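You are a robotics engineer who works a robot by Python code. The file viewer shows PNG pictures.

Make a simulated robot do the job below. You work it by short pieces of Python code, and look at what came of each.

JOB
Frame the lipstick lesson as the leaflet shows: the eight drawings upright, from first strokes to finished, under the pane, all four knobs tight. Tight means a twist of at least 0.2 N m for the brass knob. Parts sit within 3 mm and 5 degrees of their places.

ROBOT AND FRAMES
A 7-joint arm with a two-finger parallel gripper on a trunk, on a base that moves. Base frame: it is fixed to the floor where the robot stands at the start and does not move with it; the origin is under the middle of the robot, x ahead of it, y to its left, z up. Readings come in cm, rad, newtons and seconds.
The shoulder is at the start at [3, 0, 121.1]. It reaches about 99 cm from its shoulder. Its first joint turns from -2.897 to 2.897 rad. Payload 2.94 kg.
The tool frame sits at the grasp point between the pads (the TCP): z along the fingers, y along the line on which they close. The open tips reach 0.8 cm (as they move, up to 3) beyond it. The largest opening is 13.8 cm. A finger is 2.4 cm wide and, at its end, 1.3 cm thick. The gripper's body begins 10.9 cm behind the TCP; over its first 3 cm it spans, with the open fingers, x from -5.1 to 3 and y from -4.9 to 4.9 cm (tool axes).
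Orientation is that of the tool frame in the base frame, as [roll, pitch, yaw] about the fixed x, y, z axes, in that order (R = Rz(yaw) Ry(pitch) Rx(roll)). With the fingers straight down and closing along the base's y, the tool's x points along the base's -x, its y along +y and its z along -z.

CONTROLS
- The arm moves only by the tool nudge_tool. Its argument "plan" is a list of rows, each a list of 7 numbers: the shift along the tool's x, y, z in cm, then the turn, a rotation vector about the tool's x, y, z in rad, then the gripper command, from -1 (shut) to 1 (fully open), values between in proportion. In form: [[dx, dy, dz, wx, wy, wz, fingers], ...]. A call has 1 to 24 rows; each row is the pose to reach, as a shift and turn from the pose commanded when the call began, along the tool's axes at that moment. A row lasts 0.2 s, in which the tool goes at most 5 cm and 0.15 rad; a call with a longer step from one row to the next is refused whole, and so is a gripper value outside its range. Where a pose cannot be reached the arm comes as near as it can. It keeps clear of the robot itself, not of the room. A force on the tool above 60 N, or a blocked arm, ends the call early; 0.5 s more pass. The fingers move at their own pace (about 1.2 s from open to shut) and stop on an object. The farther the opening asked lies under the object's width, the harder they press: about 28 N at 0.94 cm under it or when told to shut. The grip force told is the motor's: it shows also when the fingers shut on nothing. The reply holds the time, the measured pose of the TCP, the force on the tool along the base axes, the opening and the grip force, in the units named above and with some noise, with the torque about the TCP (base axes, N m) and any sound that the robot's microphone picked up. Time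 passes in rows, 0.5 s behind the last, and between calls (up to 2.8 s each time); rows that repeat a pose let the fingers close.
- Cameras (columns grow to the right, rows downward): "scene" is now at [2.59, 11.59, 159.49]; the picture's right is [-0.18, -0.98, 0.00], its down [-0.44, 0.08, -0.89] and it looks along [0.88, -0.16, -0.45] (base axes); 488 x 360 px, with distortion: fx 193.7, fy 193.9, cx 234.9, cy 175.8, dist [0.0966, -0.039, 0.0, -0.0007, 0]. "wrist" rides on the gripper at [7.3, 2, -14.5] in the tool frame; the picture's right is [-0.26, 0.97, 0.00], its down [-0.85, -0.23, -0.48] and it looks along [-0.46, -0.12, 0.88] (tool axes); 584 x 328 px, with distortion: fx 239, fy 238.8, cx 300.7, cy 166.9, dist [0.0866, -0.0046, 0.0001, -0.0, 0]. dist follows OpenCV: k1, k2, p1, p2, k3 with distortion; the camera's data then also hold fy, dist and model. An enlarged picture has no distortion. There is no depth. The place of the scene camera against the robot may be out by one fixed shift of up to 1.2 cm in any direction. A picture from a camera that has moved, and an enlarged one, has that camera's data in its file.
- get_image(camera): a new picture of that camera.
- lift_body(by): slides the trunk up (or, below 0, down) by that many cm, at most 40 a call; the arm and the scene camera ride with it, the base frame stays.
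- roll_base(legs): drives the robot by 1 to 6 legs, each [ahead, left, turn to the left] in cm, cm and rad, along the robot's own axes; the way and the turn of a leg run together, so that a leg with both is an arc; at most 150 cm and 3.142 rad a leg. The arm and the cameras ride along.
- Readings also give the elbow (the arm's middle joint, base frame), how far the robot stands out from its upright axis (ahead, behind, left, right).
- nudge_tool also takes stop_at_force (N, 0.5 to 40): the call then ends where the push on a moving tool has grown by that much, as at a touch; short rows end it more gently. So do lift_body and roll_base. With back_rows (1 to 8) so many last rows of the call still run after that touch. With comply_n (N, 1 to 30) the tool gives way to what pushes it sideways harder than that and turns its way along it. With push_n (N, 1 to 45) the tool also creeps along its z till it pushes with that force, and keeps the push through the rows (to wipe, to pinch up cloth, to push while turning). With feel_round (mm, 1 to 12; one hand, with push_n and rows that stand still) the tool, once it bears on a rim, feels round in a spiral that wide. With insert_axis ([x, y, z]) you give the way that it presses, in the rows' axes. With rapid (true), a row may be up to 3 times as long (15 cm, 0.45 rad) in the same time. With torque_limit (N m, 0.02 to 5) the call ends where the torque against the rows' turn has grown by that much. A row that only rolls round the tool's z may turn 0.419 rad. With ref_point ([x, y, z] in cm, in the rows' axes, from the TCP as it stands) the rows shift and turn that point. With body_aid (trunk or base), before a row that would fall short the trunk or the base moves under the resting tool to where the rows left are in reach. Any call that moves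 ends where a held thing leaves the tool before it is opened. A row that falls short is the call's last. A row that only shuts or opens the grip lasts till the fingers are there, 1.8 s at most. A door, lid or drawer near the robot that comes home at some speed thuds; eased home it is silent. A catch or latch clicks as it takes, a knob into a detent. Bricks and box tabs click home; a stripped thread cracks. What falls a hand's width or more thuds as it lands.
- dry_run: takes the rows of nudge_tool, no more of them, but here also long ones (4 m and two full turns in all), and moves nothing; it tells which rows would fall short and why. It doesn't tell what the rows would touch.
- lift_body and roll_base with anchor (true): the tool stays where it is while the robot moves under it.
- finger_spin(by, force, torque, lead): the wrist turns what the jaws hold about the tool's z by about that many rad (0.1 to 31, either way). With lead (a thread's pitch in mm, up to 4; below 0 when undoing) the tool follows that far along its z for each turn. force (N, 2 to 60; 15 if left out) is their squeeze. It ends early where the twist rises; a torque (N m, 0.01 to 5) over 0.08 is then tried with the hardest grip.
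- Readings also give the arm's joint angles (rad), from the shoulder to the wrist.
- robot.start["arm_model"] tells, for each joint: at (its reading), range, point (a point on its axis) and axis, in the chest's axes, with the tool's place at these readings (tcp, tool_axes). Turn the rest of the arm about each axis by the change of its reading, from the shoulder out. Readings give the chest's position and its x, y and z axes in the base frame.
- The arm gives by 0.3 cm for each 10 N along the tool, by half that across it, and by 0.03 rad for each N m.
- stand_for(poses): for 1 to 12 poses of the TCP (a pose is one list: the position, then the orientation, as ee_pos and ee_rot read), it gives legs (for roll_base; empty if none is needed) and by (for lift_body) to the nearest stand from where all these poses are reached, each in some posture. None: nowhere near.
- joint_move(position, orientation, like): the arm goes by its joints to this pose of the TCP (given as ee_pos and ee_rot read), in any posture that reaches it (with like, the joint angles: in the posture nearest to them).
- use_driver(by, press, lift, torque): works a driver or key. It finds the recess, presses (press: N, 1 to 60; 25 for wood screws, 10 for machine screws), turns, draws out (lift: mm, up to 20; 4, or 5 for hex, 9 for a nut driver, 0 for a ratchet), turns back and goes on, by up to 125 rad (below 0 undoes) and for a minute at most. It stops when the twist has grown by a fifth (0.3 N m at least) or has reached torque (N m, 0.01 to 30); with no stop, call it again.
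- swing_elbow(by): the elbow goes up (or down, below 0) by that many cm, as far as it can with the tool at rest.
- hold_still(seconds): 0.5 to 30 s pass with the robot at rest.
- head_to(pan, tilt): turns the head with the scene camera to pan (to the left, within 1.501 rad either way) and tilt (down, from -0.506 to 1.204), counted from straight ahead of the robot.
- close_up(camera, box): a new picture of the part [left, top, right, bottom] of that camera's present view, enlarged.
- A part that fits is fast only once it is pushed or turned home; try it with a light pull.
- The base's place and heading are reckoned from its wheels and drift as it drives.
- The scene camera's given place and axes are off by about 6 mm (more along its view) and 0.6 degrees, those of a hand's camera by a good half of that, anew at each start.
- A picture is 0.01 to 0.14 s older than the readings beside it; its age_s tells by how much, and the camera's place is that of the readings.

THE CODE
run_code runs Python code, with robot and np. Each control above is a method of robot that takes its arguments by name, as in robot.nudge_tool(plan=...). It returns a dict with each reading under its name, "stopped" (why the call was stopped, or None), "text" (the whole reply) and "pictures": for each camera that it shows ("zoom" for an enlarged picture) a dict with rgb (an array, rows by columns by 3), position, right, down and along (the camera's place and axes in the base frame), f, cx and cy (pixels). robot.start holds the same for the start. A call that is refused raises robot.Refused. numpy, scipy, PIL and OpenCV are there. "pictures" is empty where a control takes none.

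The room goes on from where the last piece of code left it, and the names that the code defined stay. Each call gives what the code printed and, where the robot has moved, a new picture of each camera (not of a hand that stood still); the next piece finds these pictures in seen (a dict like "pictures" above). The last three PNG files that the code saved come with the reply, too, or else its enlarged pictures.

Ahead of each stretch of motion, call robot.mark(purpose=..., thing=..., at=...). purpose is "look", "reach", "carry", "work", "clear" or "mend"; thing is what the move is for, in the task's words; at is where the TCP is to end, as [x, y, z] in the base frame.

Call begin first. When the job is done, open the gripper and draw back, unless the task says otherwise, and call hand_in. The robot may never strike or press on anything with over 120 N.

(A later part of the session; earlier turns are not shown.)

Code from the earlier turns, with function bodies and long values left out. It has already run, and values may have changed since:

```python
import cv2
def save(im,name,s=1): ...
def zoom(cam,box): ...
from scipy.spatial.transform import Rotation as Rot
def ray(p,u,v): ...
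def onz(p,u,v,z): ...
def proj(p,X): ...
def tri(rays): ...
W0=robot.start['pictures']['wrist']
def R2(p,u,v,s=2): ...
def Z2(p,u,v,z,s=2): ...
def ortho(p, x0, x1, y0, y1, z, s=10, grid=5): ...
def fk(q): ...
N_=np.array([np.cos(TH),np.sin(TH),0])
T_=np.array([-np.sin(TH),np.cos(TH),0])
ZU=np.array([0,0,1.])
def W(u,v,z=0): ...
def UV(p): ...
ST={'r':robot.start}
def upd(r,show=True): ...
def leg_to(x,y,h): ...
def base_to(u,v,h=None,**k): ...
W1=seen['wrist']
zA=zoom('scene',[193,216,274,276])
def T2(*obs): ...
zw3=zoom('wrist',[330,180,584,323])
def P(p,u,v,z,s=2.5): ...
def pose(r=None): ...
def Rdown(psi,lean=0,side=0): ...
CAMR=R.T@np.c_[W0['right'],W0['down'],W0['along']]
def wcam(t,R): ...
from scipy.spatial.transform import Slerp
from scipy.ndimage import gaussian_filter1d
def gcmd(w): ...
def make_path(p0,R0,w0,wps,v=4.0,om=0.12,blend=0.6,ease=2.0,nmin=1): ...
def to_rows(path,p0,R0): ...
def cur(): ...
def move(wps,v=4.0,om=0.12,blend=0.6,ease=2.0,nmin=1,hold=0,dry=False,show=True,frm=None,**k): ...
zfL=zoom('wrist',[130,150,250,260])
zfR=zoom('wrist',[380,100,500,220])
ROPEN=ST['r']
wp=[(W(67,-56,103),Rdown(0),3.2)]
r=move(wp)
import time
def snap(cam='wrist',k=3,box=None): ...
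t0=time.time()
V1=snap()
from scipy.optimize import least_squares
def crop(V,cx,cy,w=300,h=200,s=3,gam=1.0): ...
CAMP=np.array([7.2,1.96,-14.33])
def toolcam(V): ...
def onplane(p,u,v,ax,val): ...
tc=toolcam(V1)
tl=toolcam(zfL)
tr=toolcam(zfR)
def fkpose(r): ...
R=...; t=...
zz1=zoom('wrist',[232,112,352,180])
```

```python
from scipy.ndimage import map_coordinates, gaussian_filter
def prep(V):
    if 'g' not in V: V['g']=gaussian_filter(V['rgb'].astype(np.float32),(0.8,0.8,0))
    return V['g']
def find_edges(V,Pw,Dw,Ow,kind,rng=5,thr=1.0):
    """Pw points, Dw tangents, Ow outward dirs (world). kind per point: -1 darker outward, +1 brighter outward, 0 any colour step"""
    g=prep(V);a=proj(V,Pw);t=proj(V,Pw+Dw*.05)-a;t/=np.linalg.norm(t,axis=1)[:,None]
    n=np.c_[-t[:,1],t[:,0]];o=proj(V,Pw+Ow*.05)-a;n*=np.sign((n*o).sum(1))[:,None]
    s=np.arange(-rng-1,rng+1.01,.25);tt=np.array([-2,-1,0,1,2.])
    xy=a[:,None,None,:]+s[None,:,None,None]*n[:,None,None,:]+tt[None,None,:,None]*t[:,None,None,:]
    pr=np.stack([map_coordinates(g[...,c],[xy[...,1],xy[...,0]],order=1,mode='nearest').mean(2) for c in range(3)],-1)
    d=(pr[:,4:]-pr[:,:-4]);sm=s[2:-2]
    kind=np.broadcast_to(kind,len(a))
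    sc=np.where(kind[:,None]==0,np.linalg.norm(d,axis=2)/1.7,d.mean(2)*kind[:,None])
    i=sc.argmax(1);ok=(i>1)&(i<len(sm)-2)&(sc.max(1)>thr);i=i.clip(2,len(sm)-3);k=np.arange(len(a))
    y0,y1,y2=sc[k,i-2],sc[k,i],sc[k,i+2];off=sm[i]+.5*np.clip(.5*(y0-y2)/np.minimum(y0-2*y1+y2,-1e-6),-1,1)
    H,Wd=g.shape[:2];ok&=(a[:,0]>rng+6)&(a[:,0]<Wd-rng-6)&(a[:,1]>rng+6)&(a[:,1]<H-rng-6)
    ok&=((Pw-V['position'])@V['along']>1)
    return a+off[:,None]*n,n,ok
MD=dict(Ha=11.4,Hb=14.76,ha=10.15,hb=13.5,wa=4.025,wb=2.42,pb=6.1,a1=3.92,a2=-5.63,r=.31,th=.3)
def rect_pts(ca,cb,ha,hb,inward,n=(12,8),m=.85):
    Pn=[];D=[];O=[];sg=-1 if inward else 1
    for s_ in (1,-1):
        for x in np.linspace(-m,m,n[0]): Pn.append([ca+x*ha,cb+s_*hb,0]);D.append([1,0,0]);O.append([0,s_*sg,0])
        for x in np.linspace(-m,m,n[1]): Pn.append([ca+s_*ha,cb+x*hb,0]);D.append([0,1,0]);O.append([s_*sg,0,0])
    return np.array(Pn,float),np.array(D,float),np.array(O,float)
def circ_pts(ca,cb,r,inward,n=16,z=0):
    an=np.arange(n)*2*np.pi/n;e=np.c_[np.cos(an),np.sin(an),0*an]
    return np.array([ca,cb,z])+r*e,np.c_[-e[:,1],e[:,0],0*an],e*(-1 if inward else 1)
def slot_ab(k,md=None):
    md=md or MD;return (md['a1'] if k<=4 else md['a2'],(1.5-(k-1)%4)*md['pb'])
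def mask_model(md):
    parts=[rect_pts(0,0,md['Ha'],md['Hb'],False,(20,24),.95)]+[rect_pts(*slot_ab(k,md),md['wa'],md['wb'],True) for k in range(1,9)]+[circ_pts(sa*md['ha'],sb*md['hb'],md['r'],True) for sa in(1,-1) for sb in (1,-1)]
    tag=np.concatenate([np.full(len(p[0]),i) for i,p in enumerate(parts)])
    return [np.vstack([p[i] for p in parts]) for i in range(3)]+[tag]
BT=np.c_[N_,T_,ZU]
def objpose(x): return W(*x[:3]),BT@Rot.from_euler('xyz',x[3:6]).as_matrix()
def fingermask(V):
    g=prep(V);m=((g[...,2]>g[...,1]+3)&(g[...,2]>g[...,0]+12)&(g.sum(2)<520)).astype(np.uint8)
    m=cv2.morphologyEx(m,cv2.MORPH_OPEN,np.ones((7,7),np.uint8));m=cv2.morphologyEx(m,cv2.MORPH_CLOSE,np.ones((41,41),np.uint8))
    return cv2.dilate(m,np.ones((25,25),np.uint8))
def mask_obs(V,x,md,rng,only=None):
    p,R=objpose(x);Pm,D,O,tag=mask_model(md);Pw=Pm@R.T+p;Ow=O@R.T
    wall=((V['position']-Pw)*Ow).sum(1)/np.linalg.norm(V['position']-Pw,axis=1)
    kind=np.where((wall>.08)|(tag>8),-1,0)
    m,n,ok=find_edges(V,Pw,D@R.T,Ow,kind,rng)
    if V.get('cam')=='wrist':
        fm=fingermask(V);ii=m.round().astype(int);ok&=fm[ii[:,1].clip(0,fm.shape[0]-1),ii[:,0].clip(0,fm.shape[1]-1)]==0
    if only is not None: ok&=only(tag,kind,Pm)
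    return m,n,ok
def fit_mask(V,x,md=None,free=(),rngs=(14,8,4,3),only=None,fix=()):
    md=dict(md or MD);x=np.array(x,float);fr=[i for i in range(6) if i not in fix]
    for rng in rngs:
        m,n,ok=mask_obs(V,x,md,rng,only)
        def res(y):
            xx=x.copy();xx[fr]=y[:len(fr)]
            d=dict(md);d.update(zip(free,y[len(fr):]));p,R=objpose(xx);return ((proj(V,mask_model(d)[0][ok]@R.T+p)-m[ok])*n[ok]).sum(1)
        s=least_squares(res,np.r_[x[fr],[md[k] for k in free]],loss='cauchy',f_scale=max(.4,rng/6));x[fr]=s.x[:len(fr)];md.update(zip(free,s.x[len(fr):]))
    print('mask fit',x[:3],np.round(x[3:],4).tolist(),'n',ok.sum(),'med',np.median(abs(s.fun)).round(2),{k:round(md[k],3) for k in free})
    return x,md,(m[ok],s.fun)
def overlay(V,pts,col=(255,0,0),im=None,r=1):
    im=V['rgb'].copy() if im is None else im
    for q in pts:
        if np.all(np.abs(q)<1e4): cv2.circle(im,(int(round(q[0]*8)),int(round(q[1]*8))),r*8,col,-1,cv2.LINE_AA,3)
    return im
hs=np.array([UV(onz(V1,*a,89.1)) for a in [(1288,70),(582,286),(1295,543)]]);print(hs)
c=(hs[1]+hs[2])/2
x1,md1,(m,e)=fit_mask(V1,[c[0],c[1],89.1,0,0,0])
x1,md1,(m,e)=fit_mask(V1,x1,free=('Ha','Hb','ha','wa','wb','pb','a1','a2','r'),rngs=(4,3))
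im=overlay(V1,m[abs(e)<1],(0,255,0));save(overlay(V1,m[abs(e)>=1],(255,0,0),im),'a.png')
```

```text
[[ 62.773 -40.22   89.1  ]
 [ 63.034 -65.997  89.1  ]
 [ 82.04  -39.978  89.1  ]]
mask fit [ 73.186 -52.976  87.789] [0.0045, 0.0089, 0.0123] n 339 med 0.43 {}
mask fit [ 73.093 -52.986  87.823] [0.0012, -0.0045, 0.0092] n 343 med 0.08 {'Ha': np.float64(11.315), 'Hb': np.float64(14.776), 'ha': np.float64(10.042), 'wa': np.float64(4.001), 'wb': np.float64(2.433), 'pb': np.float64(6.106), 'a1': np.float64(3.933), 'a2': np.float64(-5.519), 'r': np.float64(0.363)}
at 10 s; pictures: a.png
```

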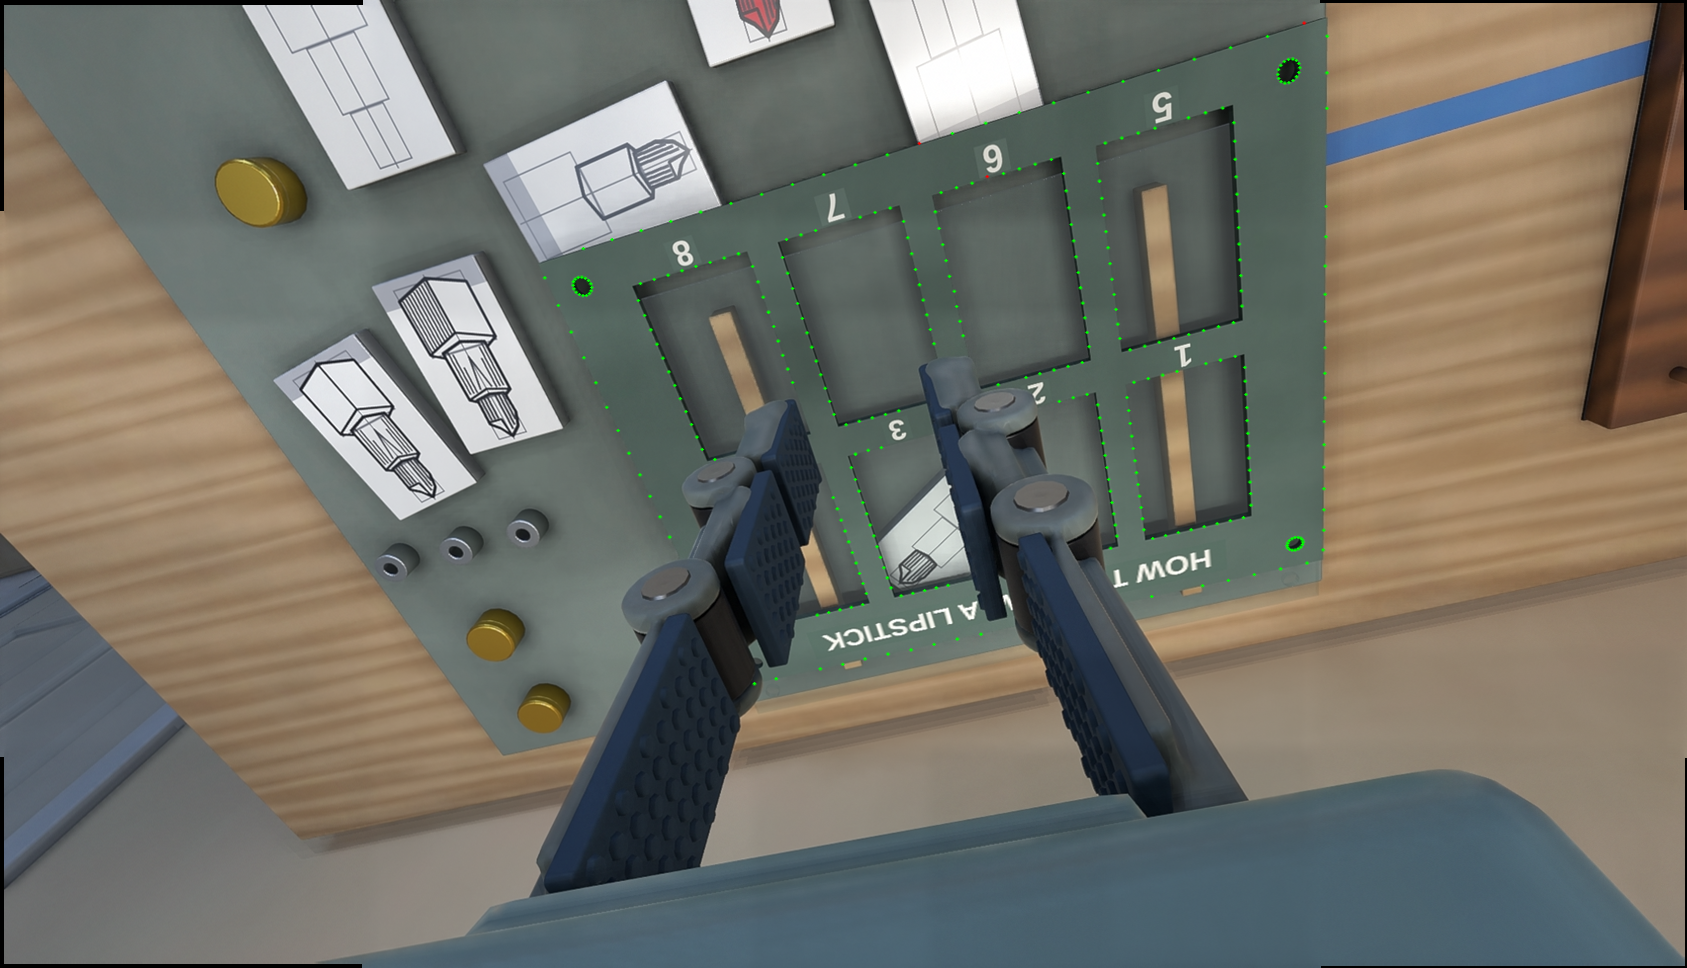

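```python
MD.update({k:float(v) for k,v in md1.items()})
p,R=objpose(x1)
for ab,uv in [((-1,-1),(470,381)),((-1,1),(997,281))]:
    q=proj(V1,p+R@np.array([ab[0]*MD['ha'],ab[1]*MD['hb'],0]))[0]
    X,e=tri([ray(V1,*q),R2(zw3,*uv)]);print(q,UV(X),e)
for n,a,b in [('t1 TL',(346,188),(315,320)),('t1 TR',(456,153),(402,304)),('t4',(667,81),(568,271)),('t4b',(484,165),(417,308)),('knob',(247,192),(252,326))]:
    X,e=tri([ray(V1,*a),R2(zw3,*b)]);print(n,UV(X),e)
xs,mds,_=fit_mask(zA,[73.3,-54.4,89.1,0,0,0],rngs=(6,4,3,2))
```

```text
[581.882 285.902] [ 63.201 -66.641  87.651] [0.016738189622177248, 0.016738189622195643]
[1288.219   70.619] [ 62.911 -39.503  87.761] [0.058806177233781676, 0.05880617723378053]
t1 TL [ 57.463 -74.291  86.635] [0.03846823267817163, 0.0384682326781658]
t1 TR [ 57.51  -69.549  86.629] [0.06974815098758495, 0.06974815098760687]
t4 [ 57.407 -60.815  86.714] [0.028580657281330187, 0.028580657281362953]
t4b [ 58.15  -68.757  86.529] [0.045735342373296475, 0.04573534237331798]
knob [ 56.598 -77.771  87.029] [0.018224099258202876, 0.01822409925818304]
mask fit [ 73.288 -54.414  89.089] [-0.0018, -0.0121, 0.0006] n 468 med 0.11 {}
at 10 s; pictures: none, as the robot has not moved
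```

```python
def tool_from_cam(V):
    R=np.c_[V['right'],V['down'],V['along']]@np.linalg.inv(CAMR);U,_,Vt=np.linalg.svd(R);R=U@Vt
    return V['position']-R@CAMP,R
r=move([(W(69.9,-53.1,92.6),Rdown(0.008),2.6)],v=3)
V2=snap()
x2,_,(m,e)=fit_mask(V2,x1)
t,R=pose();print(R.T@(V2['position']-t),(R.T@np.c_[V2['right'],V2['down'],V2['along']]).T.round(4).tolist())
im=overlay(V2,m[abs(e)<1],(0,255,0));save(overlay(V2,m[abs(e)>=1],(255,0,0),im),'a.png')
```

```text
t 11.5 stopped None pos [76.36, -43.16, 92.68] uvz [ 69.962 -52.905  92.68 ] rot [3.133, 0.006, -2.997] F [0.1, 0.1, -0.1] T [0.0, -0.02, 0.01] open 2.59 0.1 q [-0.272, 1.134, -0.532, 1.049, 0.557, 1.082, -0.262] base [9.42, -54.04, 0.14] chest [9.24, -54.11, 121.0]
   ["joints allow a turn about the tool's z of: [3.491, -3.316]"]
mask fit [ 73.154 -52.991  87.811] [0.0007, -0.0048, 0.01] n 338 med 0.15 {}
[  7.175   1.818 -14.418] [[-0.2584, 0.966, -0.0002], [-0.8493, -0.2273, -0.4766], [-0.4605, -0.123, 0.8791]]
at 12 s; pictures: scene, wrist, a.png
```

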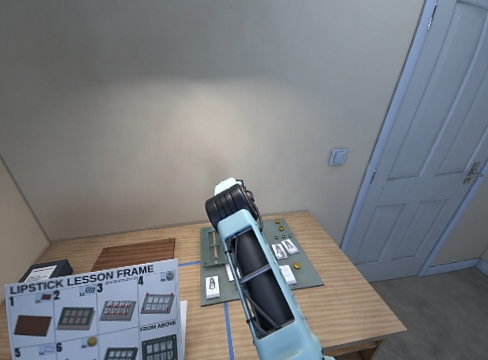

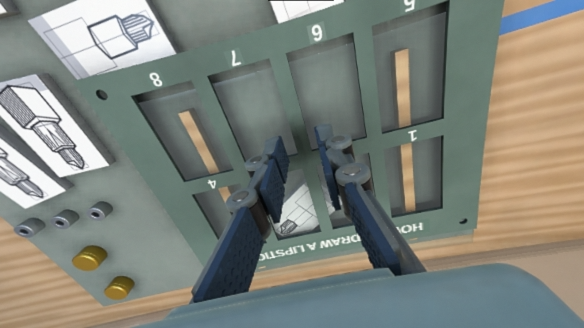

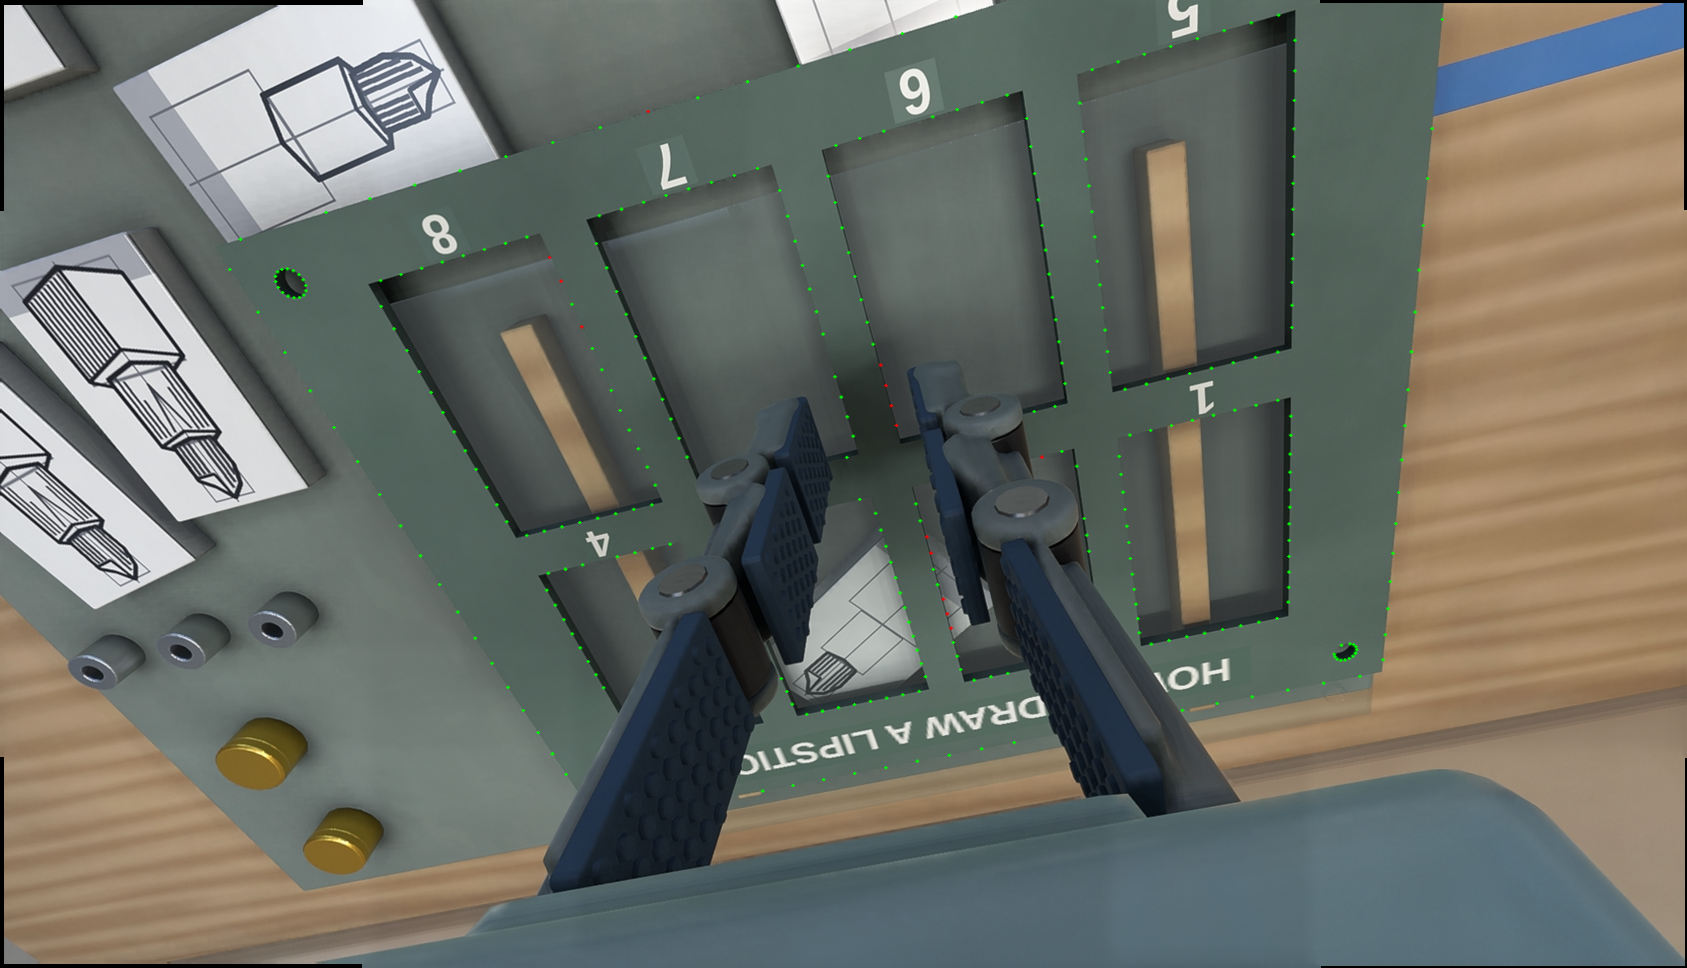

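```python
CAMP=np.array([7.2,1.95,-14.35])
Ms=[pose(V['r'] if 'r' in V else rr)[1].T@np.c_[V['right'],V['down'],V['along']] for V,rr in [(W0,robot.start),(W1,ROPEN),(V1,None),(V2,None)]]
CAMR=Rot.from_matrix(np.array(Ms)).mean().as_matrix();print(CAMR.T.round(4))
def cap_fit(V,u,v,ru,rv):
    # ellipse of the metal cap's top face
    g=prep(V);L=g.mean(2);c=g[int(v),int(u)]
    x0,y0=int(u-2*ru),int(v-2*ru);sub=g[y0:y0+int(4*ru),x0:x0+int(4*ru)]
    sub=cv2.resize(sub,None,fx=4,fy=4,interpolation=cv2.INTER_CUBIC)
    br=(sub[...,2]-sub[...,0]);thr=(br[int(8*ru),int(8*ru)]+np.percentile(br,70))/2
    m=((br<thr)).astype(np.uint8);m=cv2.morphologyEx(m,cv2.MORPH_OPEN,np.ones((9,9),np.uint8))
    n,lab=cv2.connectedComponents(m);m=(lab==lab[int(8*ru),int(8*ru)])
    yy,xx=np.nonzero(m);return np.array([x0+(xx.mean()+.5)/4-.5,y0+(yy.mean()+.5)/4-.5]),m.sum()/16
save(np.vstack([np.hstack([crop(V,760,480,200,260,3),crop(V,970,450,200,260,3)]) for V in (V1,V2)]),'a.png')
```

```text
[[-0.261  0.965 -0.002]
 [-0.849 -0.23  -0.476]
 [-0.46  -0.123  0.879]]
at 12 s; pictures: a.png
```

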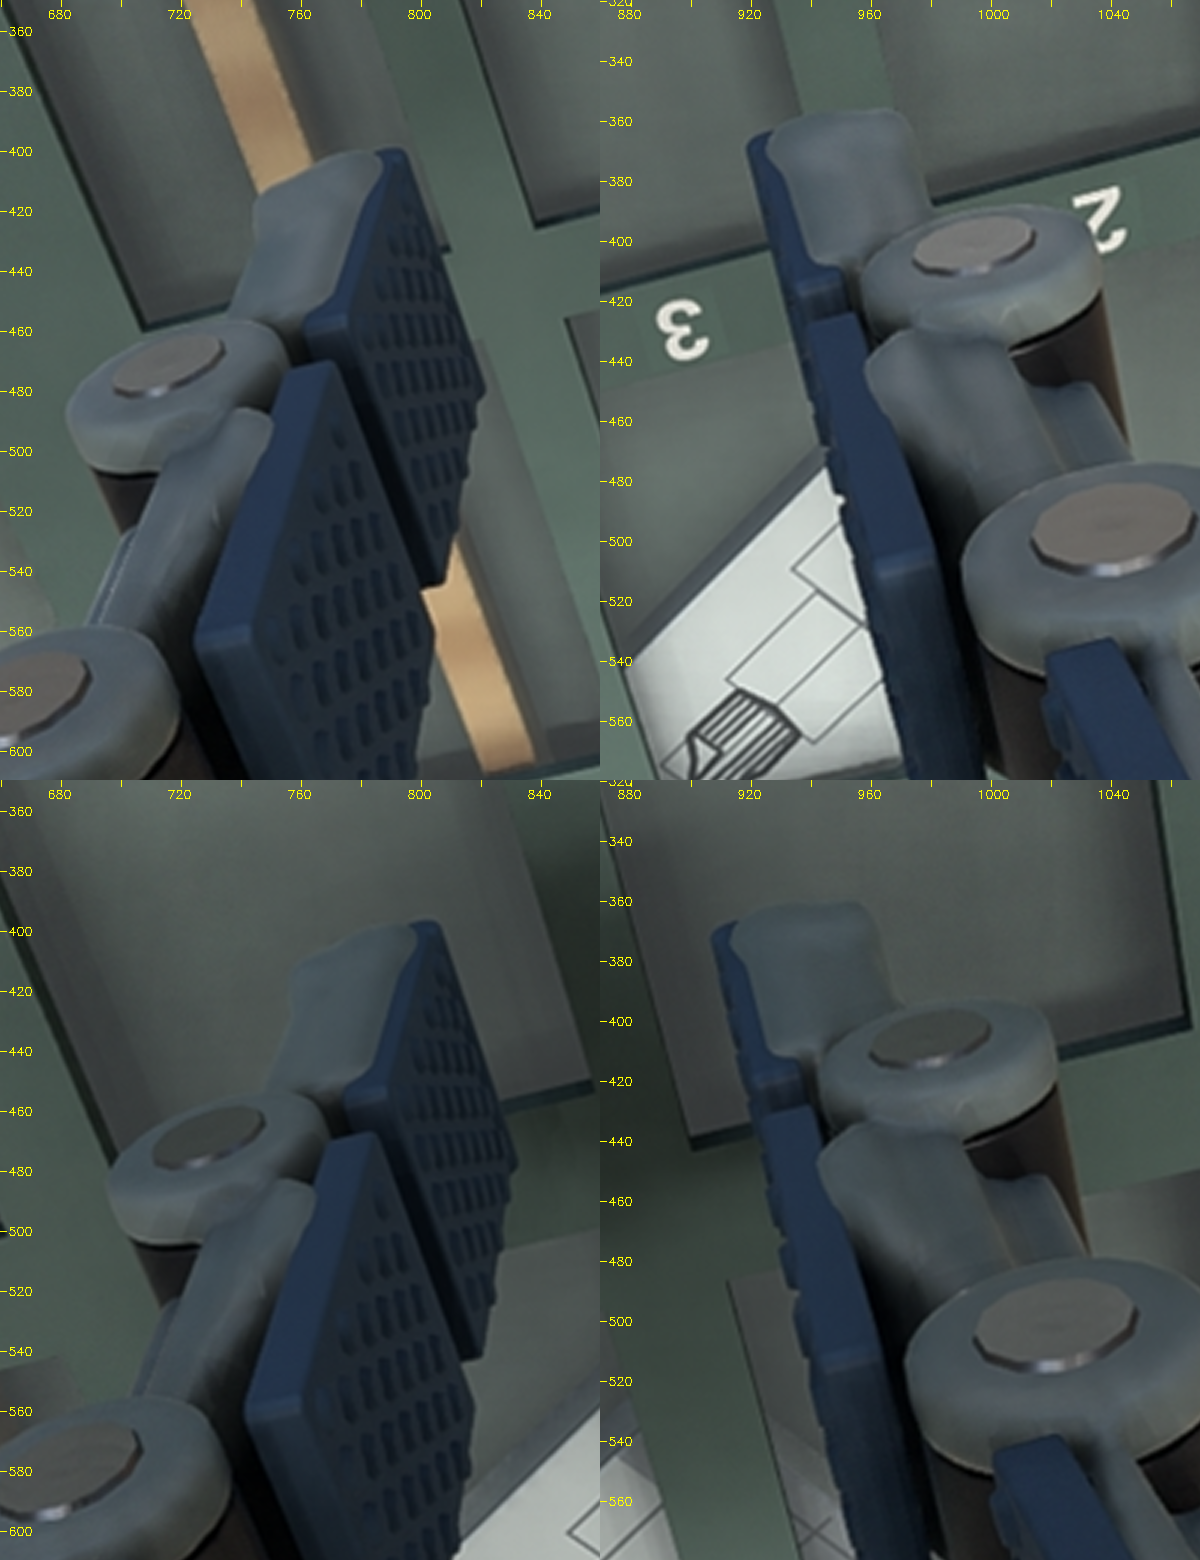

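```python
def h2(u,v): return (u/2-.25,v/2-.25)
FO=[ # (pic, opening idx, side, kind, uv)
(V1,1,-1,'cap',(715.7,471.0)),(V1,1,1,'cap',(994.3,401.3)),(V1,1,1,'mid',(1041,494.3)),(V1,1,-1,'mid',(664,582)),
(V2,2,-1,'cap',(729,467.7)),(V2,2,1,'cap',(979.3,405)),(V2,2,1,'mid',(1021.3,499.7)),(V2,2,-1,'mid',(682,578)),
(zfL,0,-1,'cap',h2(388,286)),(zfL,0,-1,'mid',h2(101,602)),(zfR,0,1,'cap',h2(680,141)),(zfR,0,1,'mid',h2(1038,337)),
(V1,1,-1,'near',(794.7,399.7)),(V1,1,-1,'far',(821.7,480.7)),(V1,1,1,'near',(918.3,367.3)),
(V2,2,-1,'near',(805.7,397)),(V2,2,-1,'far',(832.3,478.3)),(V2,2,1,'near',(906.7,371.3)),
(zfL,0,-1,'near',h2(652,94)),(zfL,0,-1,'far',h2(735,252)),(zfR,0,1,'near',h2(388,81)),(zfR,0,1,'far',h2(402,259))]
OW=[13.81,3.2,2.6]
def fres(y):
    dp,dr=y[:3],y[3:6];zt=[0.8,y[6],y[7]];xc,yc,zc,xm,ym,zm_,hw,dy=y[8:16]
    M=Rot.from_rotvec(dr).as_matrix()@CAMR;out=[]
    for pic,i,sd,kd,uv in FO:
        X={'cap':[xc,sd*(OW[i]/2+yc),zt[i]+zc],'mid':[xm,sd*(OW[i]/2+ym),zt[i]+zm_],'near':[hw,sd*(OW[i]/2+dy),zt[i]-.03],'far':[-hw,sd*(OW[i]/2+dy),zt[i]-.03]}[kd]
        c=M.T@(np.array(X)-CAMP-dp);out+=list((c[:2]/c[2]-(np.array(uv)-[pic['cx'],pic['cy']])/pic['f'])*732/(0.5 if kd in('cap','mid') else 1.0))
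    return np.r_[out,dp/.25,dr/.005,(hw-1.18)/.03,(dr[1]-RY)/.0015,(dr[0]-RX)/.0015]
# level constraint: mask tilt seen (rx about u, ry about v) -> tool axes x=-u,y=v
RX,RY=0.001,0.0046
s=least_squares(fres,np.r_[np.zeros(6),3,3,1.4,1.1,-3,1.4,1.1,-6,1.2,0]);print(s.x.round(4).tolist());print(s.fun.round(1))
print(np.sqrt(np.diag(np.linalg.inv(s.jac.T@s.jac))).round(4).tolist())
```

```text
[-0.0427, -0.0068, -0.1753, 0.0019, 0.0042, 0.0041, 2.9429, 2.9384, 1.3394, 1.377, -3.6603, 1.3303, 1.4887, -7.6387, 1.1844, 0.0149]
[-0.3  0.4 -0.7 -0.5 -0.2  0.3  1.5  0.8 -0.2  0.5 -0.1 -0.4  0.4 -1.1 -0.4  1.1  0.3 -0.7 -0.8 -0.1  0.5  0.7 -0.5 -0.7 -0.2 -0.1  0.1 -0.9  0.3 -0.2  0.
 -0.3  0.3 -1.1  0.1 -1.  -0.1  0.1 -0.1  0.2  0.1  1.3  0.4  1.3 -0.2 -0.  -0.7  0.4  0.8  0.8  0.1 -0.3  0.6]
[0.0291, 0.014, 0.0423, 0.0007, 0.0014, 0.0006, 0.0135, 0.0137, 0.0211, 0.008, 0.0427, 0.0234, 0.0075, 0.0412, 0.0088, 0.0129]
at 12 s; pictures: none, as the robot has not moved
```

```python
CAL=dict(dp=s.x[:3].copy(),dr=s.x[3:6].copy())
def fix(V):
    if 'tool' not in V: V['tool']=tool_from_cam(V)
    t,R=V['tool'];M=R@Rot.from_rotvec(CAL['dr']).as_matrix()@CAMR
    V.update(position=t+R@(CAMP+CAL['dp']),right=M[:,0],down=M[:,1],along=M[:,2]);return V
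def cur():
    return tool_from_cam(robot.get_image(camera='wrist')['pictures']['wrist'])
def wsnap(k=3,box=None): return fix(snap('wrist',k,box))
def tilt(R):
    """psi, lean(+u), side(+v) of a tool orientation"""
    z=BT.T@R[:,2];Rl=Rdown(0,np.arctan2(z[0],-z[2]),np.arctan2(z[1],-z[2]));x=Rl.T@R[:,0]
    return np.array([-np.arctan2(x[1],x[0]),np.arctan2(z[0],-z[2]),np.arctan2(z[1],-z[2])])
def where():
    t,R=cur();print('tool',UV(t),'psi,lean,side',tilt(R).round(4).tolist());return t,R
for V in (V1,V2,zw3): fix(V)
x1,_,_=fit_mask(V1,x1);x2,_,_=fit_mask(V2,x2)
t,R=where()
tgt=W(x2[0]-3.2,x2[1]-3.2*x2[5],90.2)
r=move([(W(x2[0]-3.2,x2[1]-3.2*x2[5],91.3),Rdown(x2[5]),2.4,1.0),(tgt,None,2.4,.25)],ease=1,stop_at_force=3)
where()
```

```text
mask fit [ 73.018 -53.103  87.943] [-0.0007, -0.0004, 0.0051] n 343 med 0.08 {}
mask fit [ 73.108 -53.079  87.948] [-0.0012, -0.0007, 0.0059] n 339 med 0.15 {}
tool [ 69.997 -53.039  92.752] psi,lean,side [0.0143, 0.0062, 0.0072]
t 13.4 stopped None pos [76.19, -43.38, 90.21] uvz [ 69.765 -53.1    90.21 ] rot [3.14, 0.006, -3.002] F [0.5, -0.9, 1.3] T [0.0, -0.01, -0.02] open 2.42 0.0 q [-0.272, 1.168, -0.522, 1.056, 0.56, 1.042, -0.253] base [9.42, -54.04, 0.14] chest [9.23, -54.11, 121.01]
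   ["joints allow a turn about the tool's z of: [3.491, -3.316]"]
tool [ 69.751 -53.17   90.19 ] psi,lean,side [0.0042, 0.0038, -0.0015]
at 13 s; pictures: scene, wrist
```

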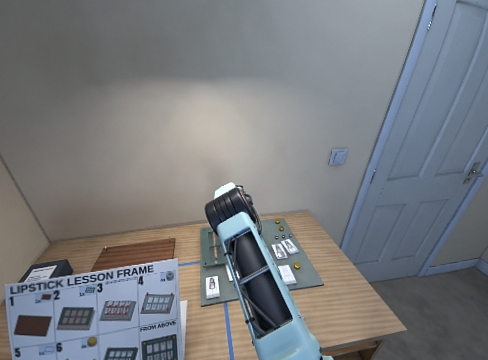

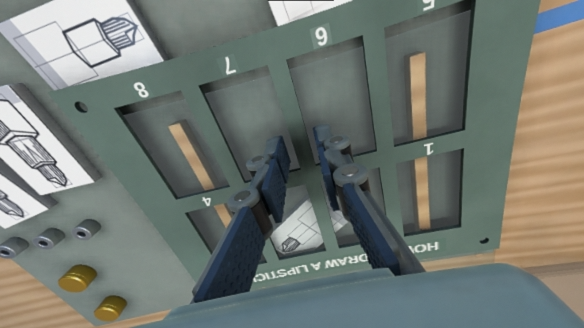

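```python
V3=wsnap()
x3,_,(m,e)=fit_mask(V3,x2)
z=zoom('wrist',[250,115,347,170]);save(np.clip((z['rgb']/255.)**.7*255,0,255).astype(np.uint8),'b.png',2)
save(V3['rgb'],'a.png')
```

```text
mask fit [ 73.096 -53.098  87.785] [-0.0012, 0.0005, 0.0056] n 323 med 0.15 {}
at 13 s; pictures: b.png, a.png
```

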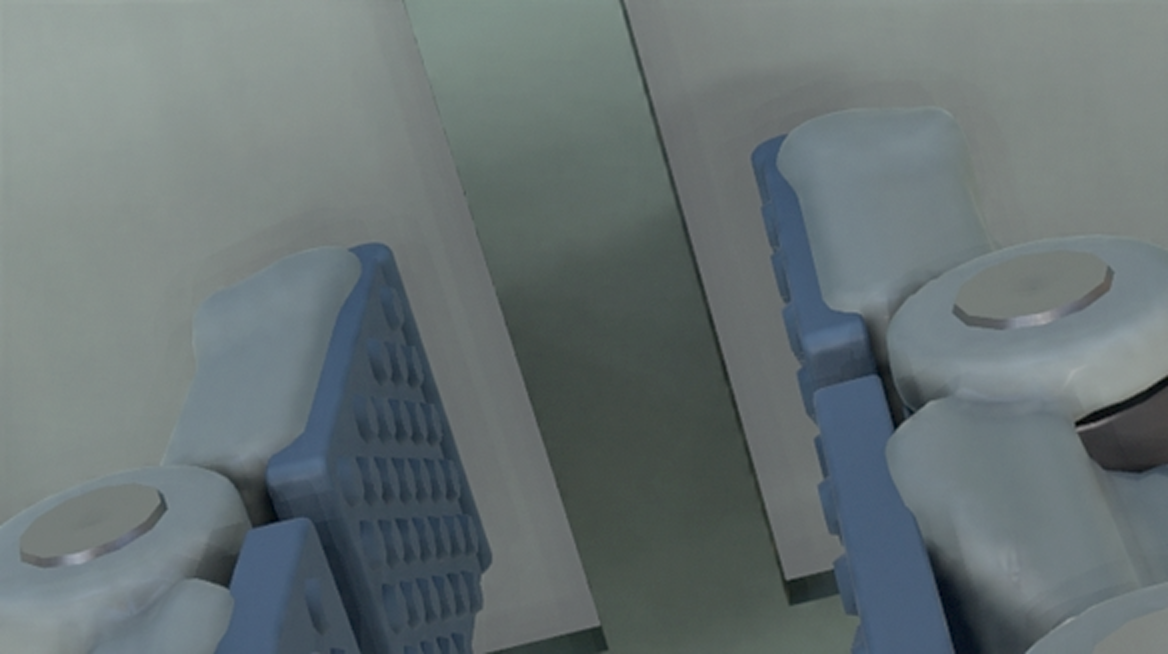

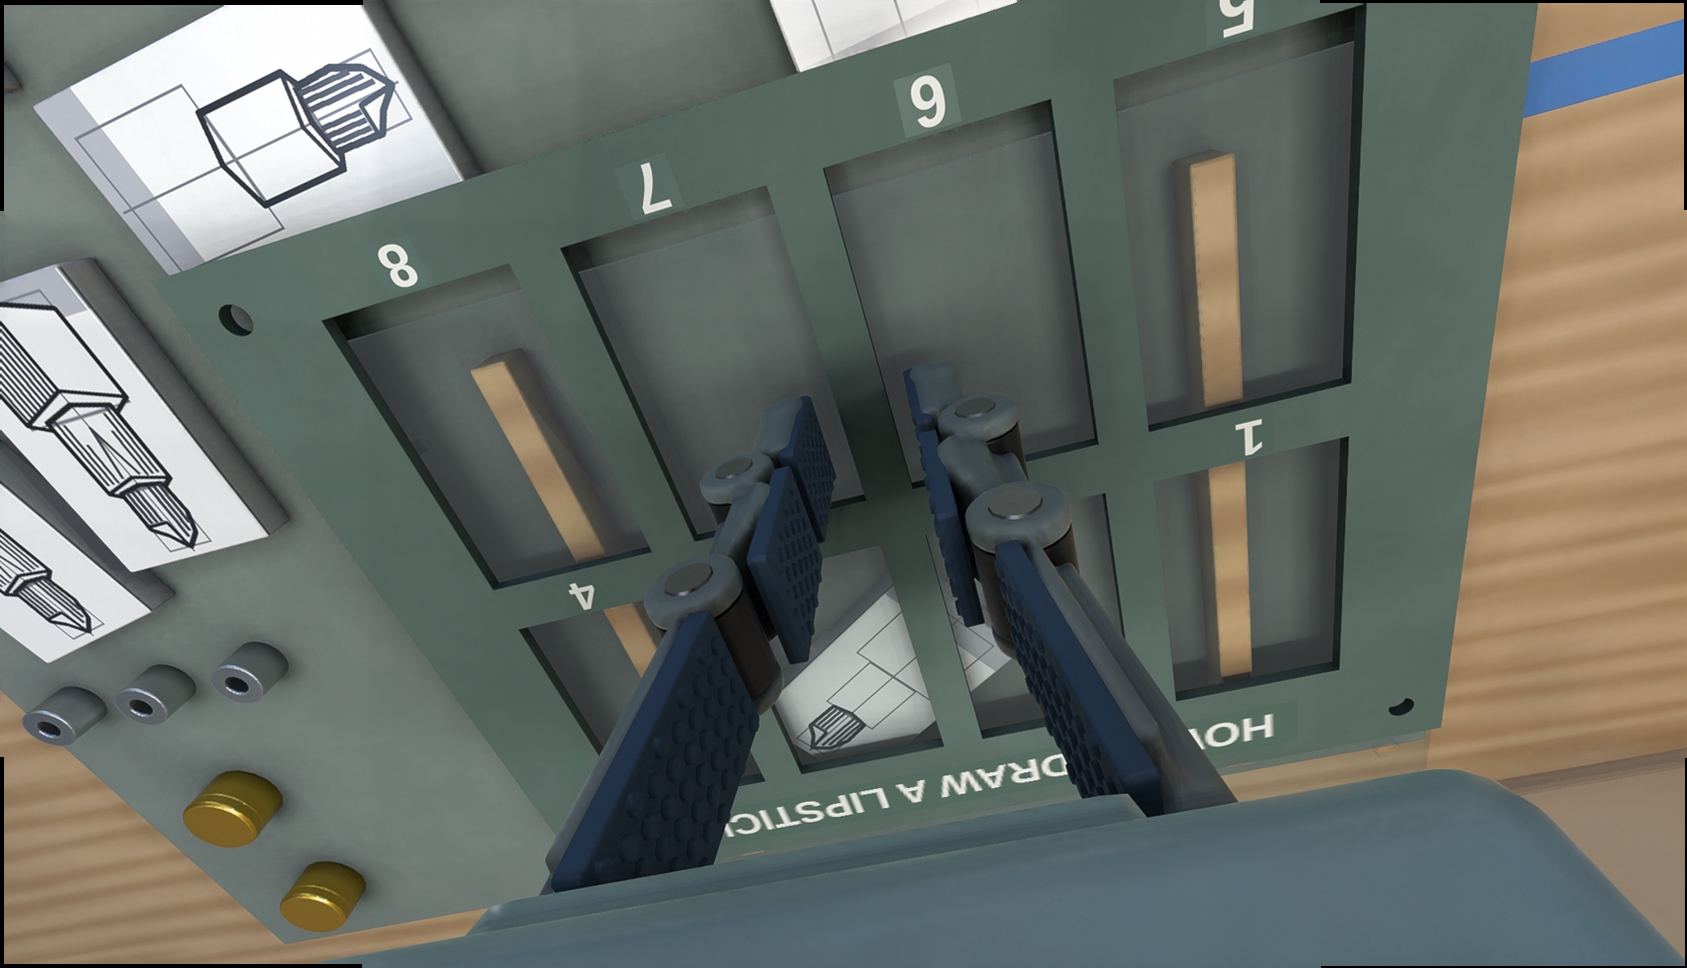

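```python
def blob(V,u,v,r=9):
    g=prep(V).mean(2);x0,y0=int(u-r*1.6),int(v-r*1.6);n=int(r*3.2);sub=g[y0:y0+n,x0:x0+n]
    yy,xx=np.mgrid[y0:y0+n,x0:x0+n];d=np.hypot(xx-u,yy-v)
    lo=sub[d<r*.5].min();hi=np.percentile(sub[d<r*1.6],70);w=np.clip((hi*.6+lo*.4-sub)/((hi-lo)*.3),0,1)*(d<r*1.35)
    return np.array([(w*xx).sum(),(w*yy).sum()])/w.sum()
pts={'s1':[(523,535),(272,629),(237,683)],'s2':[(456,551),(182,653),(142,706)],'s3':[(391,568),(92,673),(50,729)]}
for k,o in pts.items():
    b=[blob(V,*uv,r) for V,uv,r in zip((V1,V2,V3),o,(7,11,12))]
    X,e=tri([ray(V1,*b[0]),ray(V2,*b[1])]);X3,e3=tri([ray(V1,*b[0]),ray(V3,*b[2])]);print(k,UV(X),np.round(e,3),UV(X3),np.round(e3,3),proj(V3,X)-b[2])
# wall thickness
p,R=objpose(x3)
for k in (5,8):
    a,b=slot_ab(k)
    for th in (.3,):
        Pm=np.array([[a+x,b+(MD['wb'] if k==5 else -MD['wb']),0] for x in np.linspace(-2,2,9)]);o=np.array([0,-1 if k==5 else 1,0.])
        Pw=(Pm-[0,0,th])@R.T+p;m,n,ok=find_edges(V3,Pw,np.tile(R[:,0],(9,1)),np.tile(R@o,(9,1)),1,5)
        res=least_squares(lambda y:((proj(V3,(Pm-[0,0,y[0]])@R.T+p)-m)*n).sum(1),[.3]);print('thickness',res.x)
```

```text
s1 [ 73.194 -74.993  87.23 ] [0.05 0.05] [ 73.286 -75.186  86.949] [0.022 0.022] [[-3.82   2.403]]
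s2 [ 73.223 -78.658  87.219] [0.053 0.053] [ 73.315 -78.886  86.936] [0.024 0.024] [[-4.265  2.428]]
s3 [ 73.242 -82.301  87.228] [0.055 0.055] [ 73.335 -82.566  86.941] [0.024 0.024] [[-4.627  2.54 ]]
thickness [0.38]
thickness [0.379]
at 13 s; pictures: none, as the robot has not moved
```

```python
def grip(w,n=1,show=True,**k):
    r=upd(robot.nudge_tool(plan=[[0,0,0,0,0,0,gcmd(w)]]*n,**k),show);ST['w']=w;return r
r=grip(0.0)
t,R=cur()
robot.mark(purpose='carry',thing='window mat',at=W(66.8,-10,92).tolist())
r=move([(t+[0,0,1.2],None,None,1.0),(t+W(-2,0,7),None,None,3)],hold=2)
V4=wsnap();t,R=V4['tool']
x4,_,(m,e)=fit_mask(V4,x3+[-2,0,7,0,0,0],rngs=(25,14,8,4,3))
def inhand(V,x):
    t,R=V['tool'];p,Ro=objpose(x);return R.T@(p-t),R.T@Ro
def show_ih(ih): print('in hand',ih[0],Rot.from_matrix(ih[1]@np.diag([-1,1,-1])).as_rotvec().round(4).tolist())
show_ih(inhand(V3,x3));show_ih(inhand(V4,x4))
im=overlay(V4,m[abs(e)<1],(0,255,0));save(overlay(V4,m[abs(e)>=1],(255,0,0),im),'a.png')
```

```text
t 14.2 stopped None pos [76.17, -43.37, 90.2] uvz [ 69.746 -53.088  90.2  ] rot [3.14, 0.006, -3.002] F [-0.8, -0.2, -0.1] T [0.02, -0.14, 0.02] open 1.3 27.6 q [-0.272, 1.168, -0.522, 1.056, 0.56, 1.042, -0.253] base [9.42, -54.04, 0.14] chest [9.24, -54.11, 121.0]
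   ['mean force: [0.22, -0.01, 0.27]', "joints allow a turn about the tool's z of: [3.491, -3.316]"]
t 16.2 stopped None pos [74.26, -43.66, 97.24] uvz [ 67.814 -53.122  97.24 ] rot [3.14, 0.004, -3.002] F [0.5, -0.1, -1.2] T [0.0, 0.02, 0.0] open 1.3 27.7 q [-0.311, 1.004, -0.543, 1.18, 0.515, 1.087, -0.258] base [9.42, -54.04, 0.14] chest [9.25, -54.11, 121.0]
   ['mean force: [-0.01, -0.19, -0.83]', "joints allow a turn about the tool's z of: [3.491, -3.491]"]
mask fit [ 71.233 -53.012  94.635] [-0.0024, 0.001, 0.0043] n 311 med 0.19 {}
in hand [-3.336  0.062  2.418] [-0.0003, 0.0043, -0.0014]
in hand [-3.349  0.028  2.405] [0.0003, 0.0044, -0.0009]
at 16 s; pictures: scene, wrist, a.png
```

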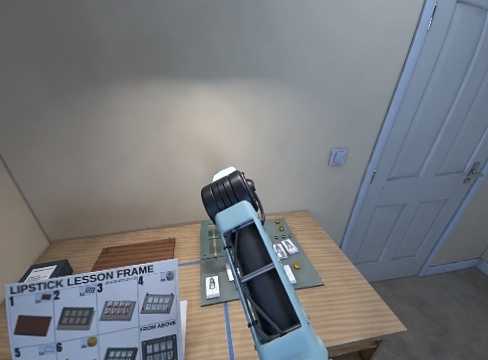

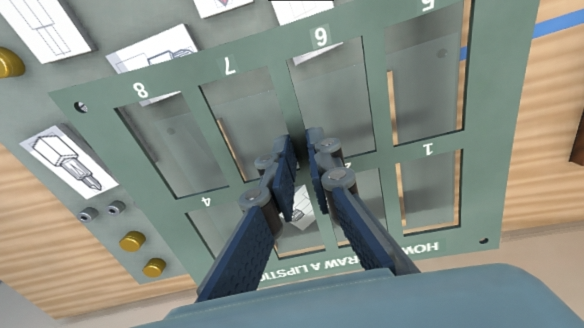

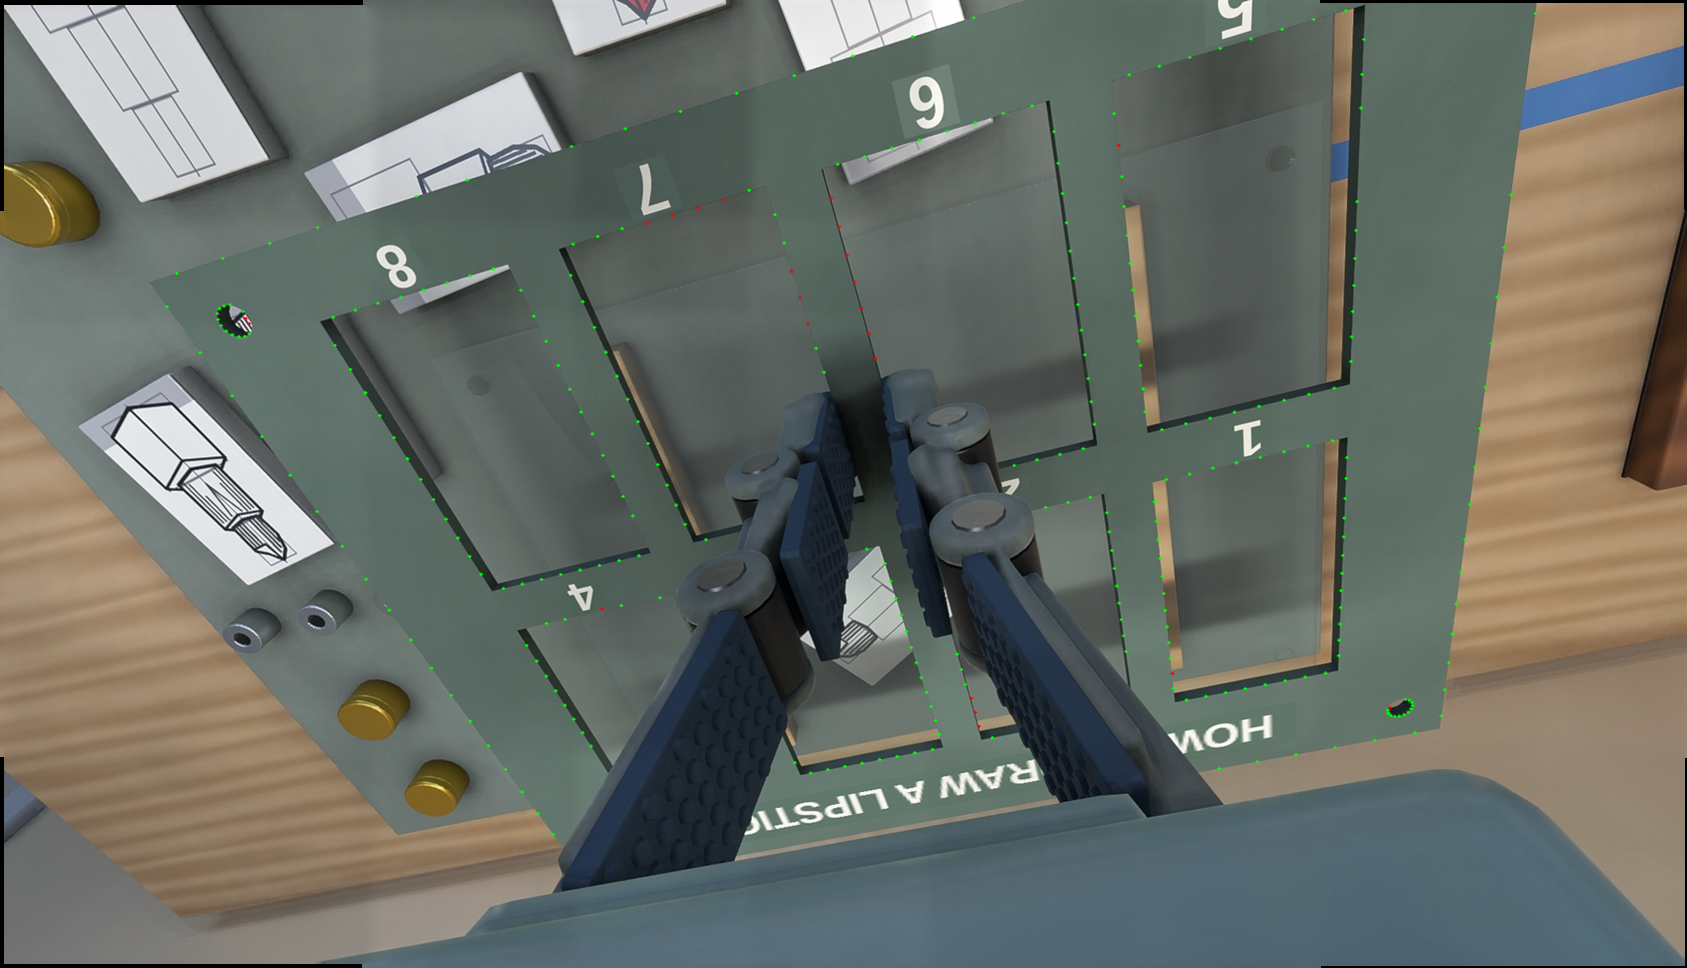

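```python
IH=inhand(V4,x4)
fix(W1);print('cabinet foot',UV(onz(W1,281,110,0)),UV(onz(W1,452,61,0)))
r=base_to(2.5,-28.5)
r=move([(W(63.8,-9.4,96.5),Rdown(0.005),None)],v=3.5);print(r['elbow'])
V5=wsnap();save(V5['rgb'],'a.png')
```

```text
cabinet foot [  33.318 -102.561    0.   ] [ 33.443 -14.264   0.   ]
t 19.2 stopped None pos [71.22, -17.72, 97.04] uvz [ 68.241 -27.008  97.04 ] rot [-3.141, 0.004, -3.011] F [-0.1, 0.4, -1.2] T [0.0, 0.03, 0.0] open 1.3 28.2 q [-0.311, 1.004, -0.543, 1.18, 0.515, 1.087, -0.258] base [6.23, -27.4, 0.132] chest [6.16, -27.82, 121.0]
t 21.1 stopped None pos [64.42, -0.85, 96.73] uvz [63.738 -9.385 96.73 ] rot [3.137, -0.004, -3.003] F [-0.5, -0.5, -1.1] T [-0.06, 0.03, 0.01] open 1.3 27.9 q [-0.613, 0.977, -0.536, 1.25, 0.515, 1.049, 0.01] base [6.23, -27.38, 0.132] chest [6.15, -27.78, 120.96]
   ["joints allow a turn about the tool's z of: [3.316, -3.84]"]
[33.4, -7.24, 138.49]
at 21 s; pictures: scene, wrist, a.png
```

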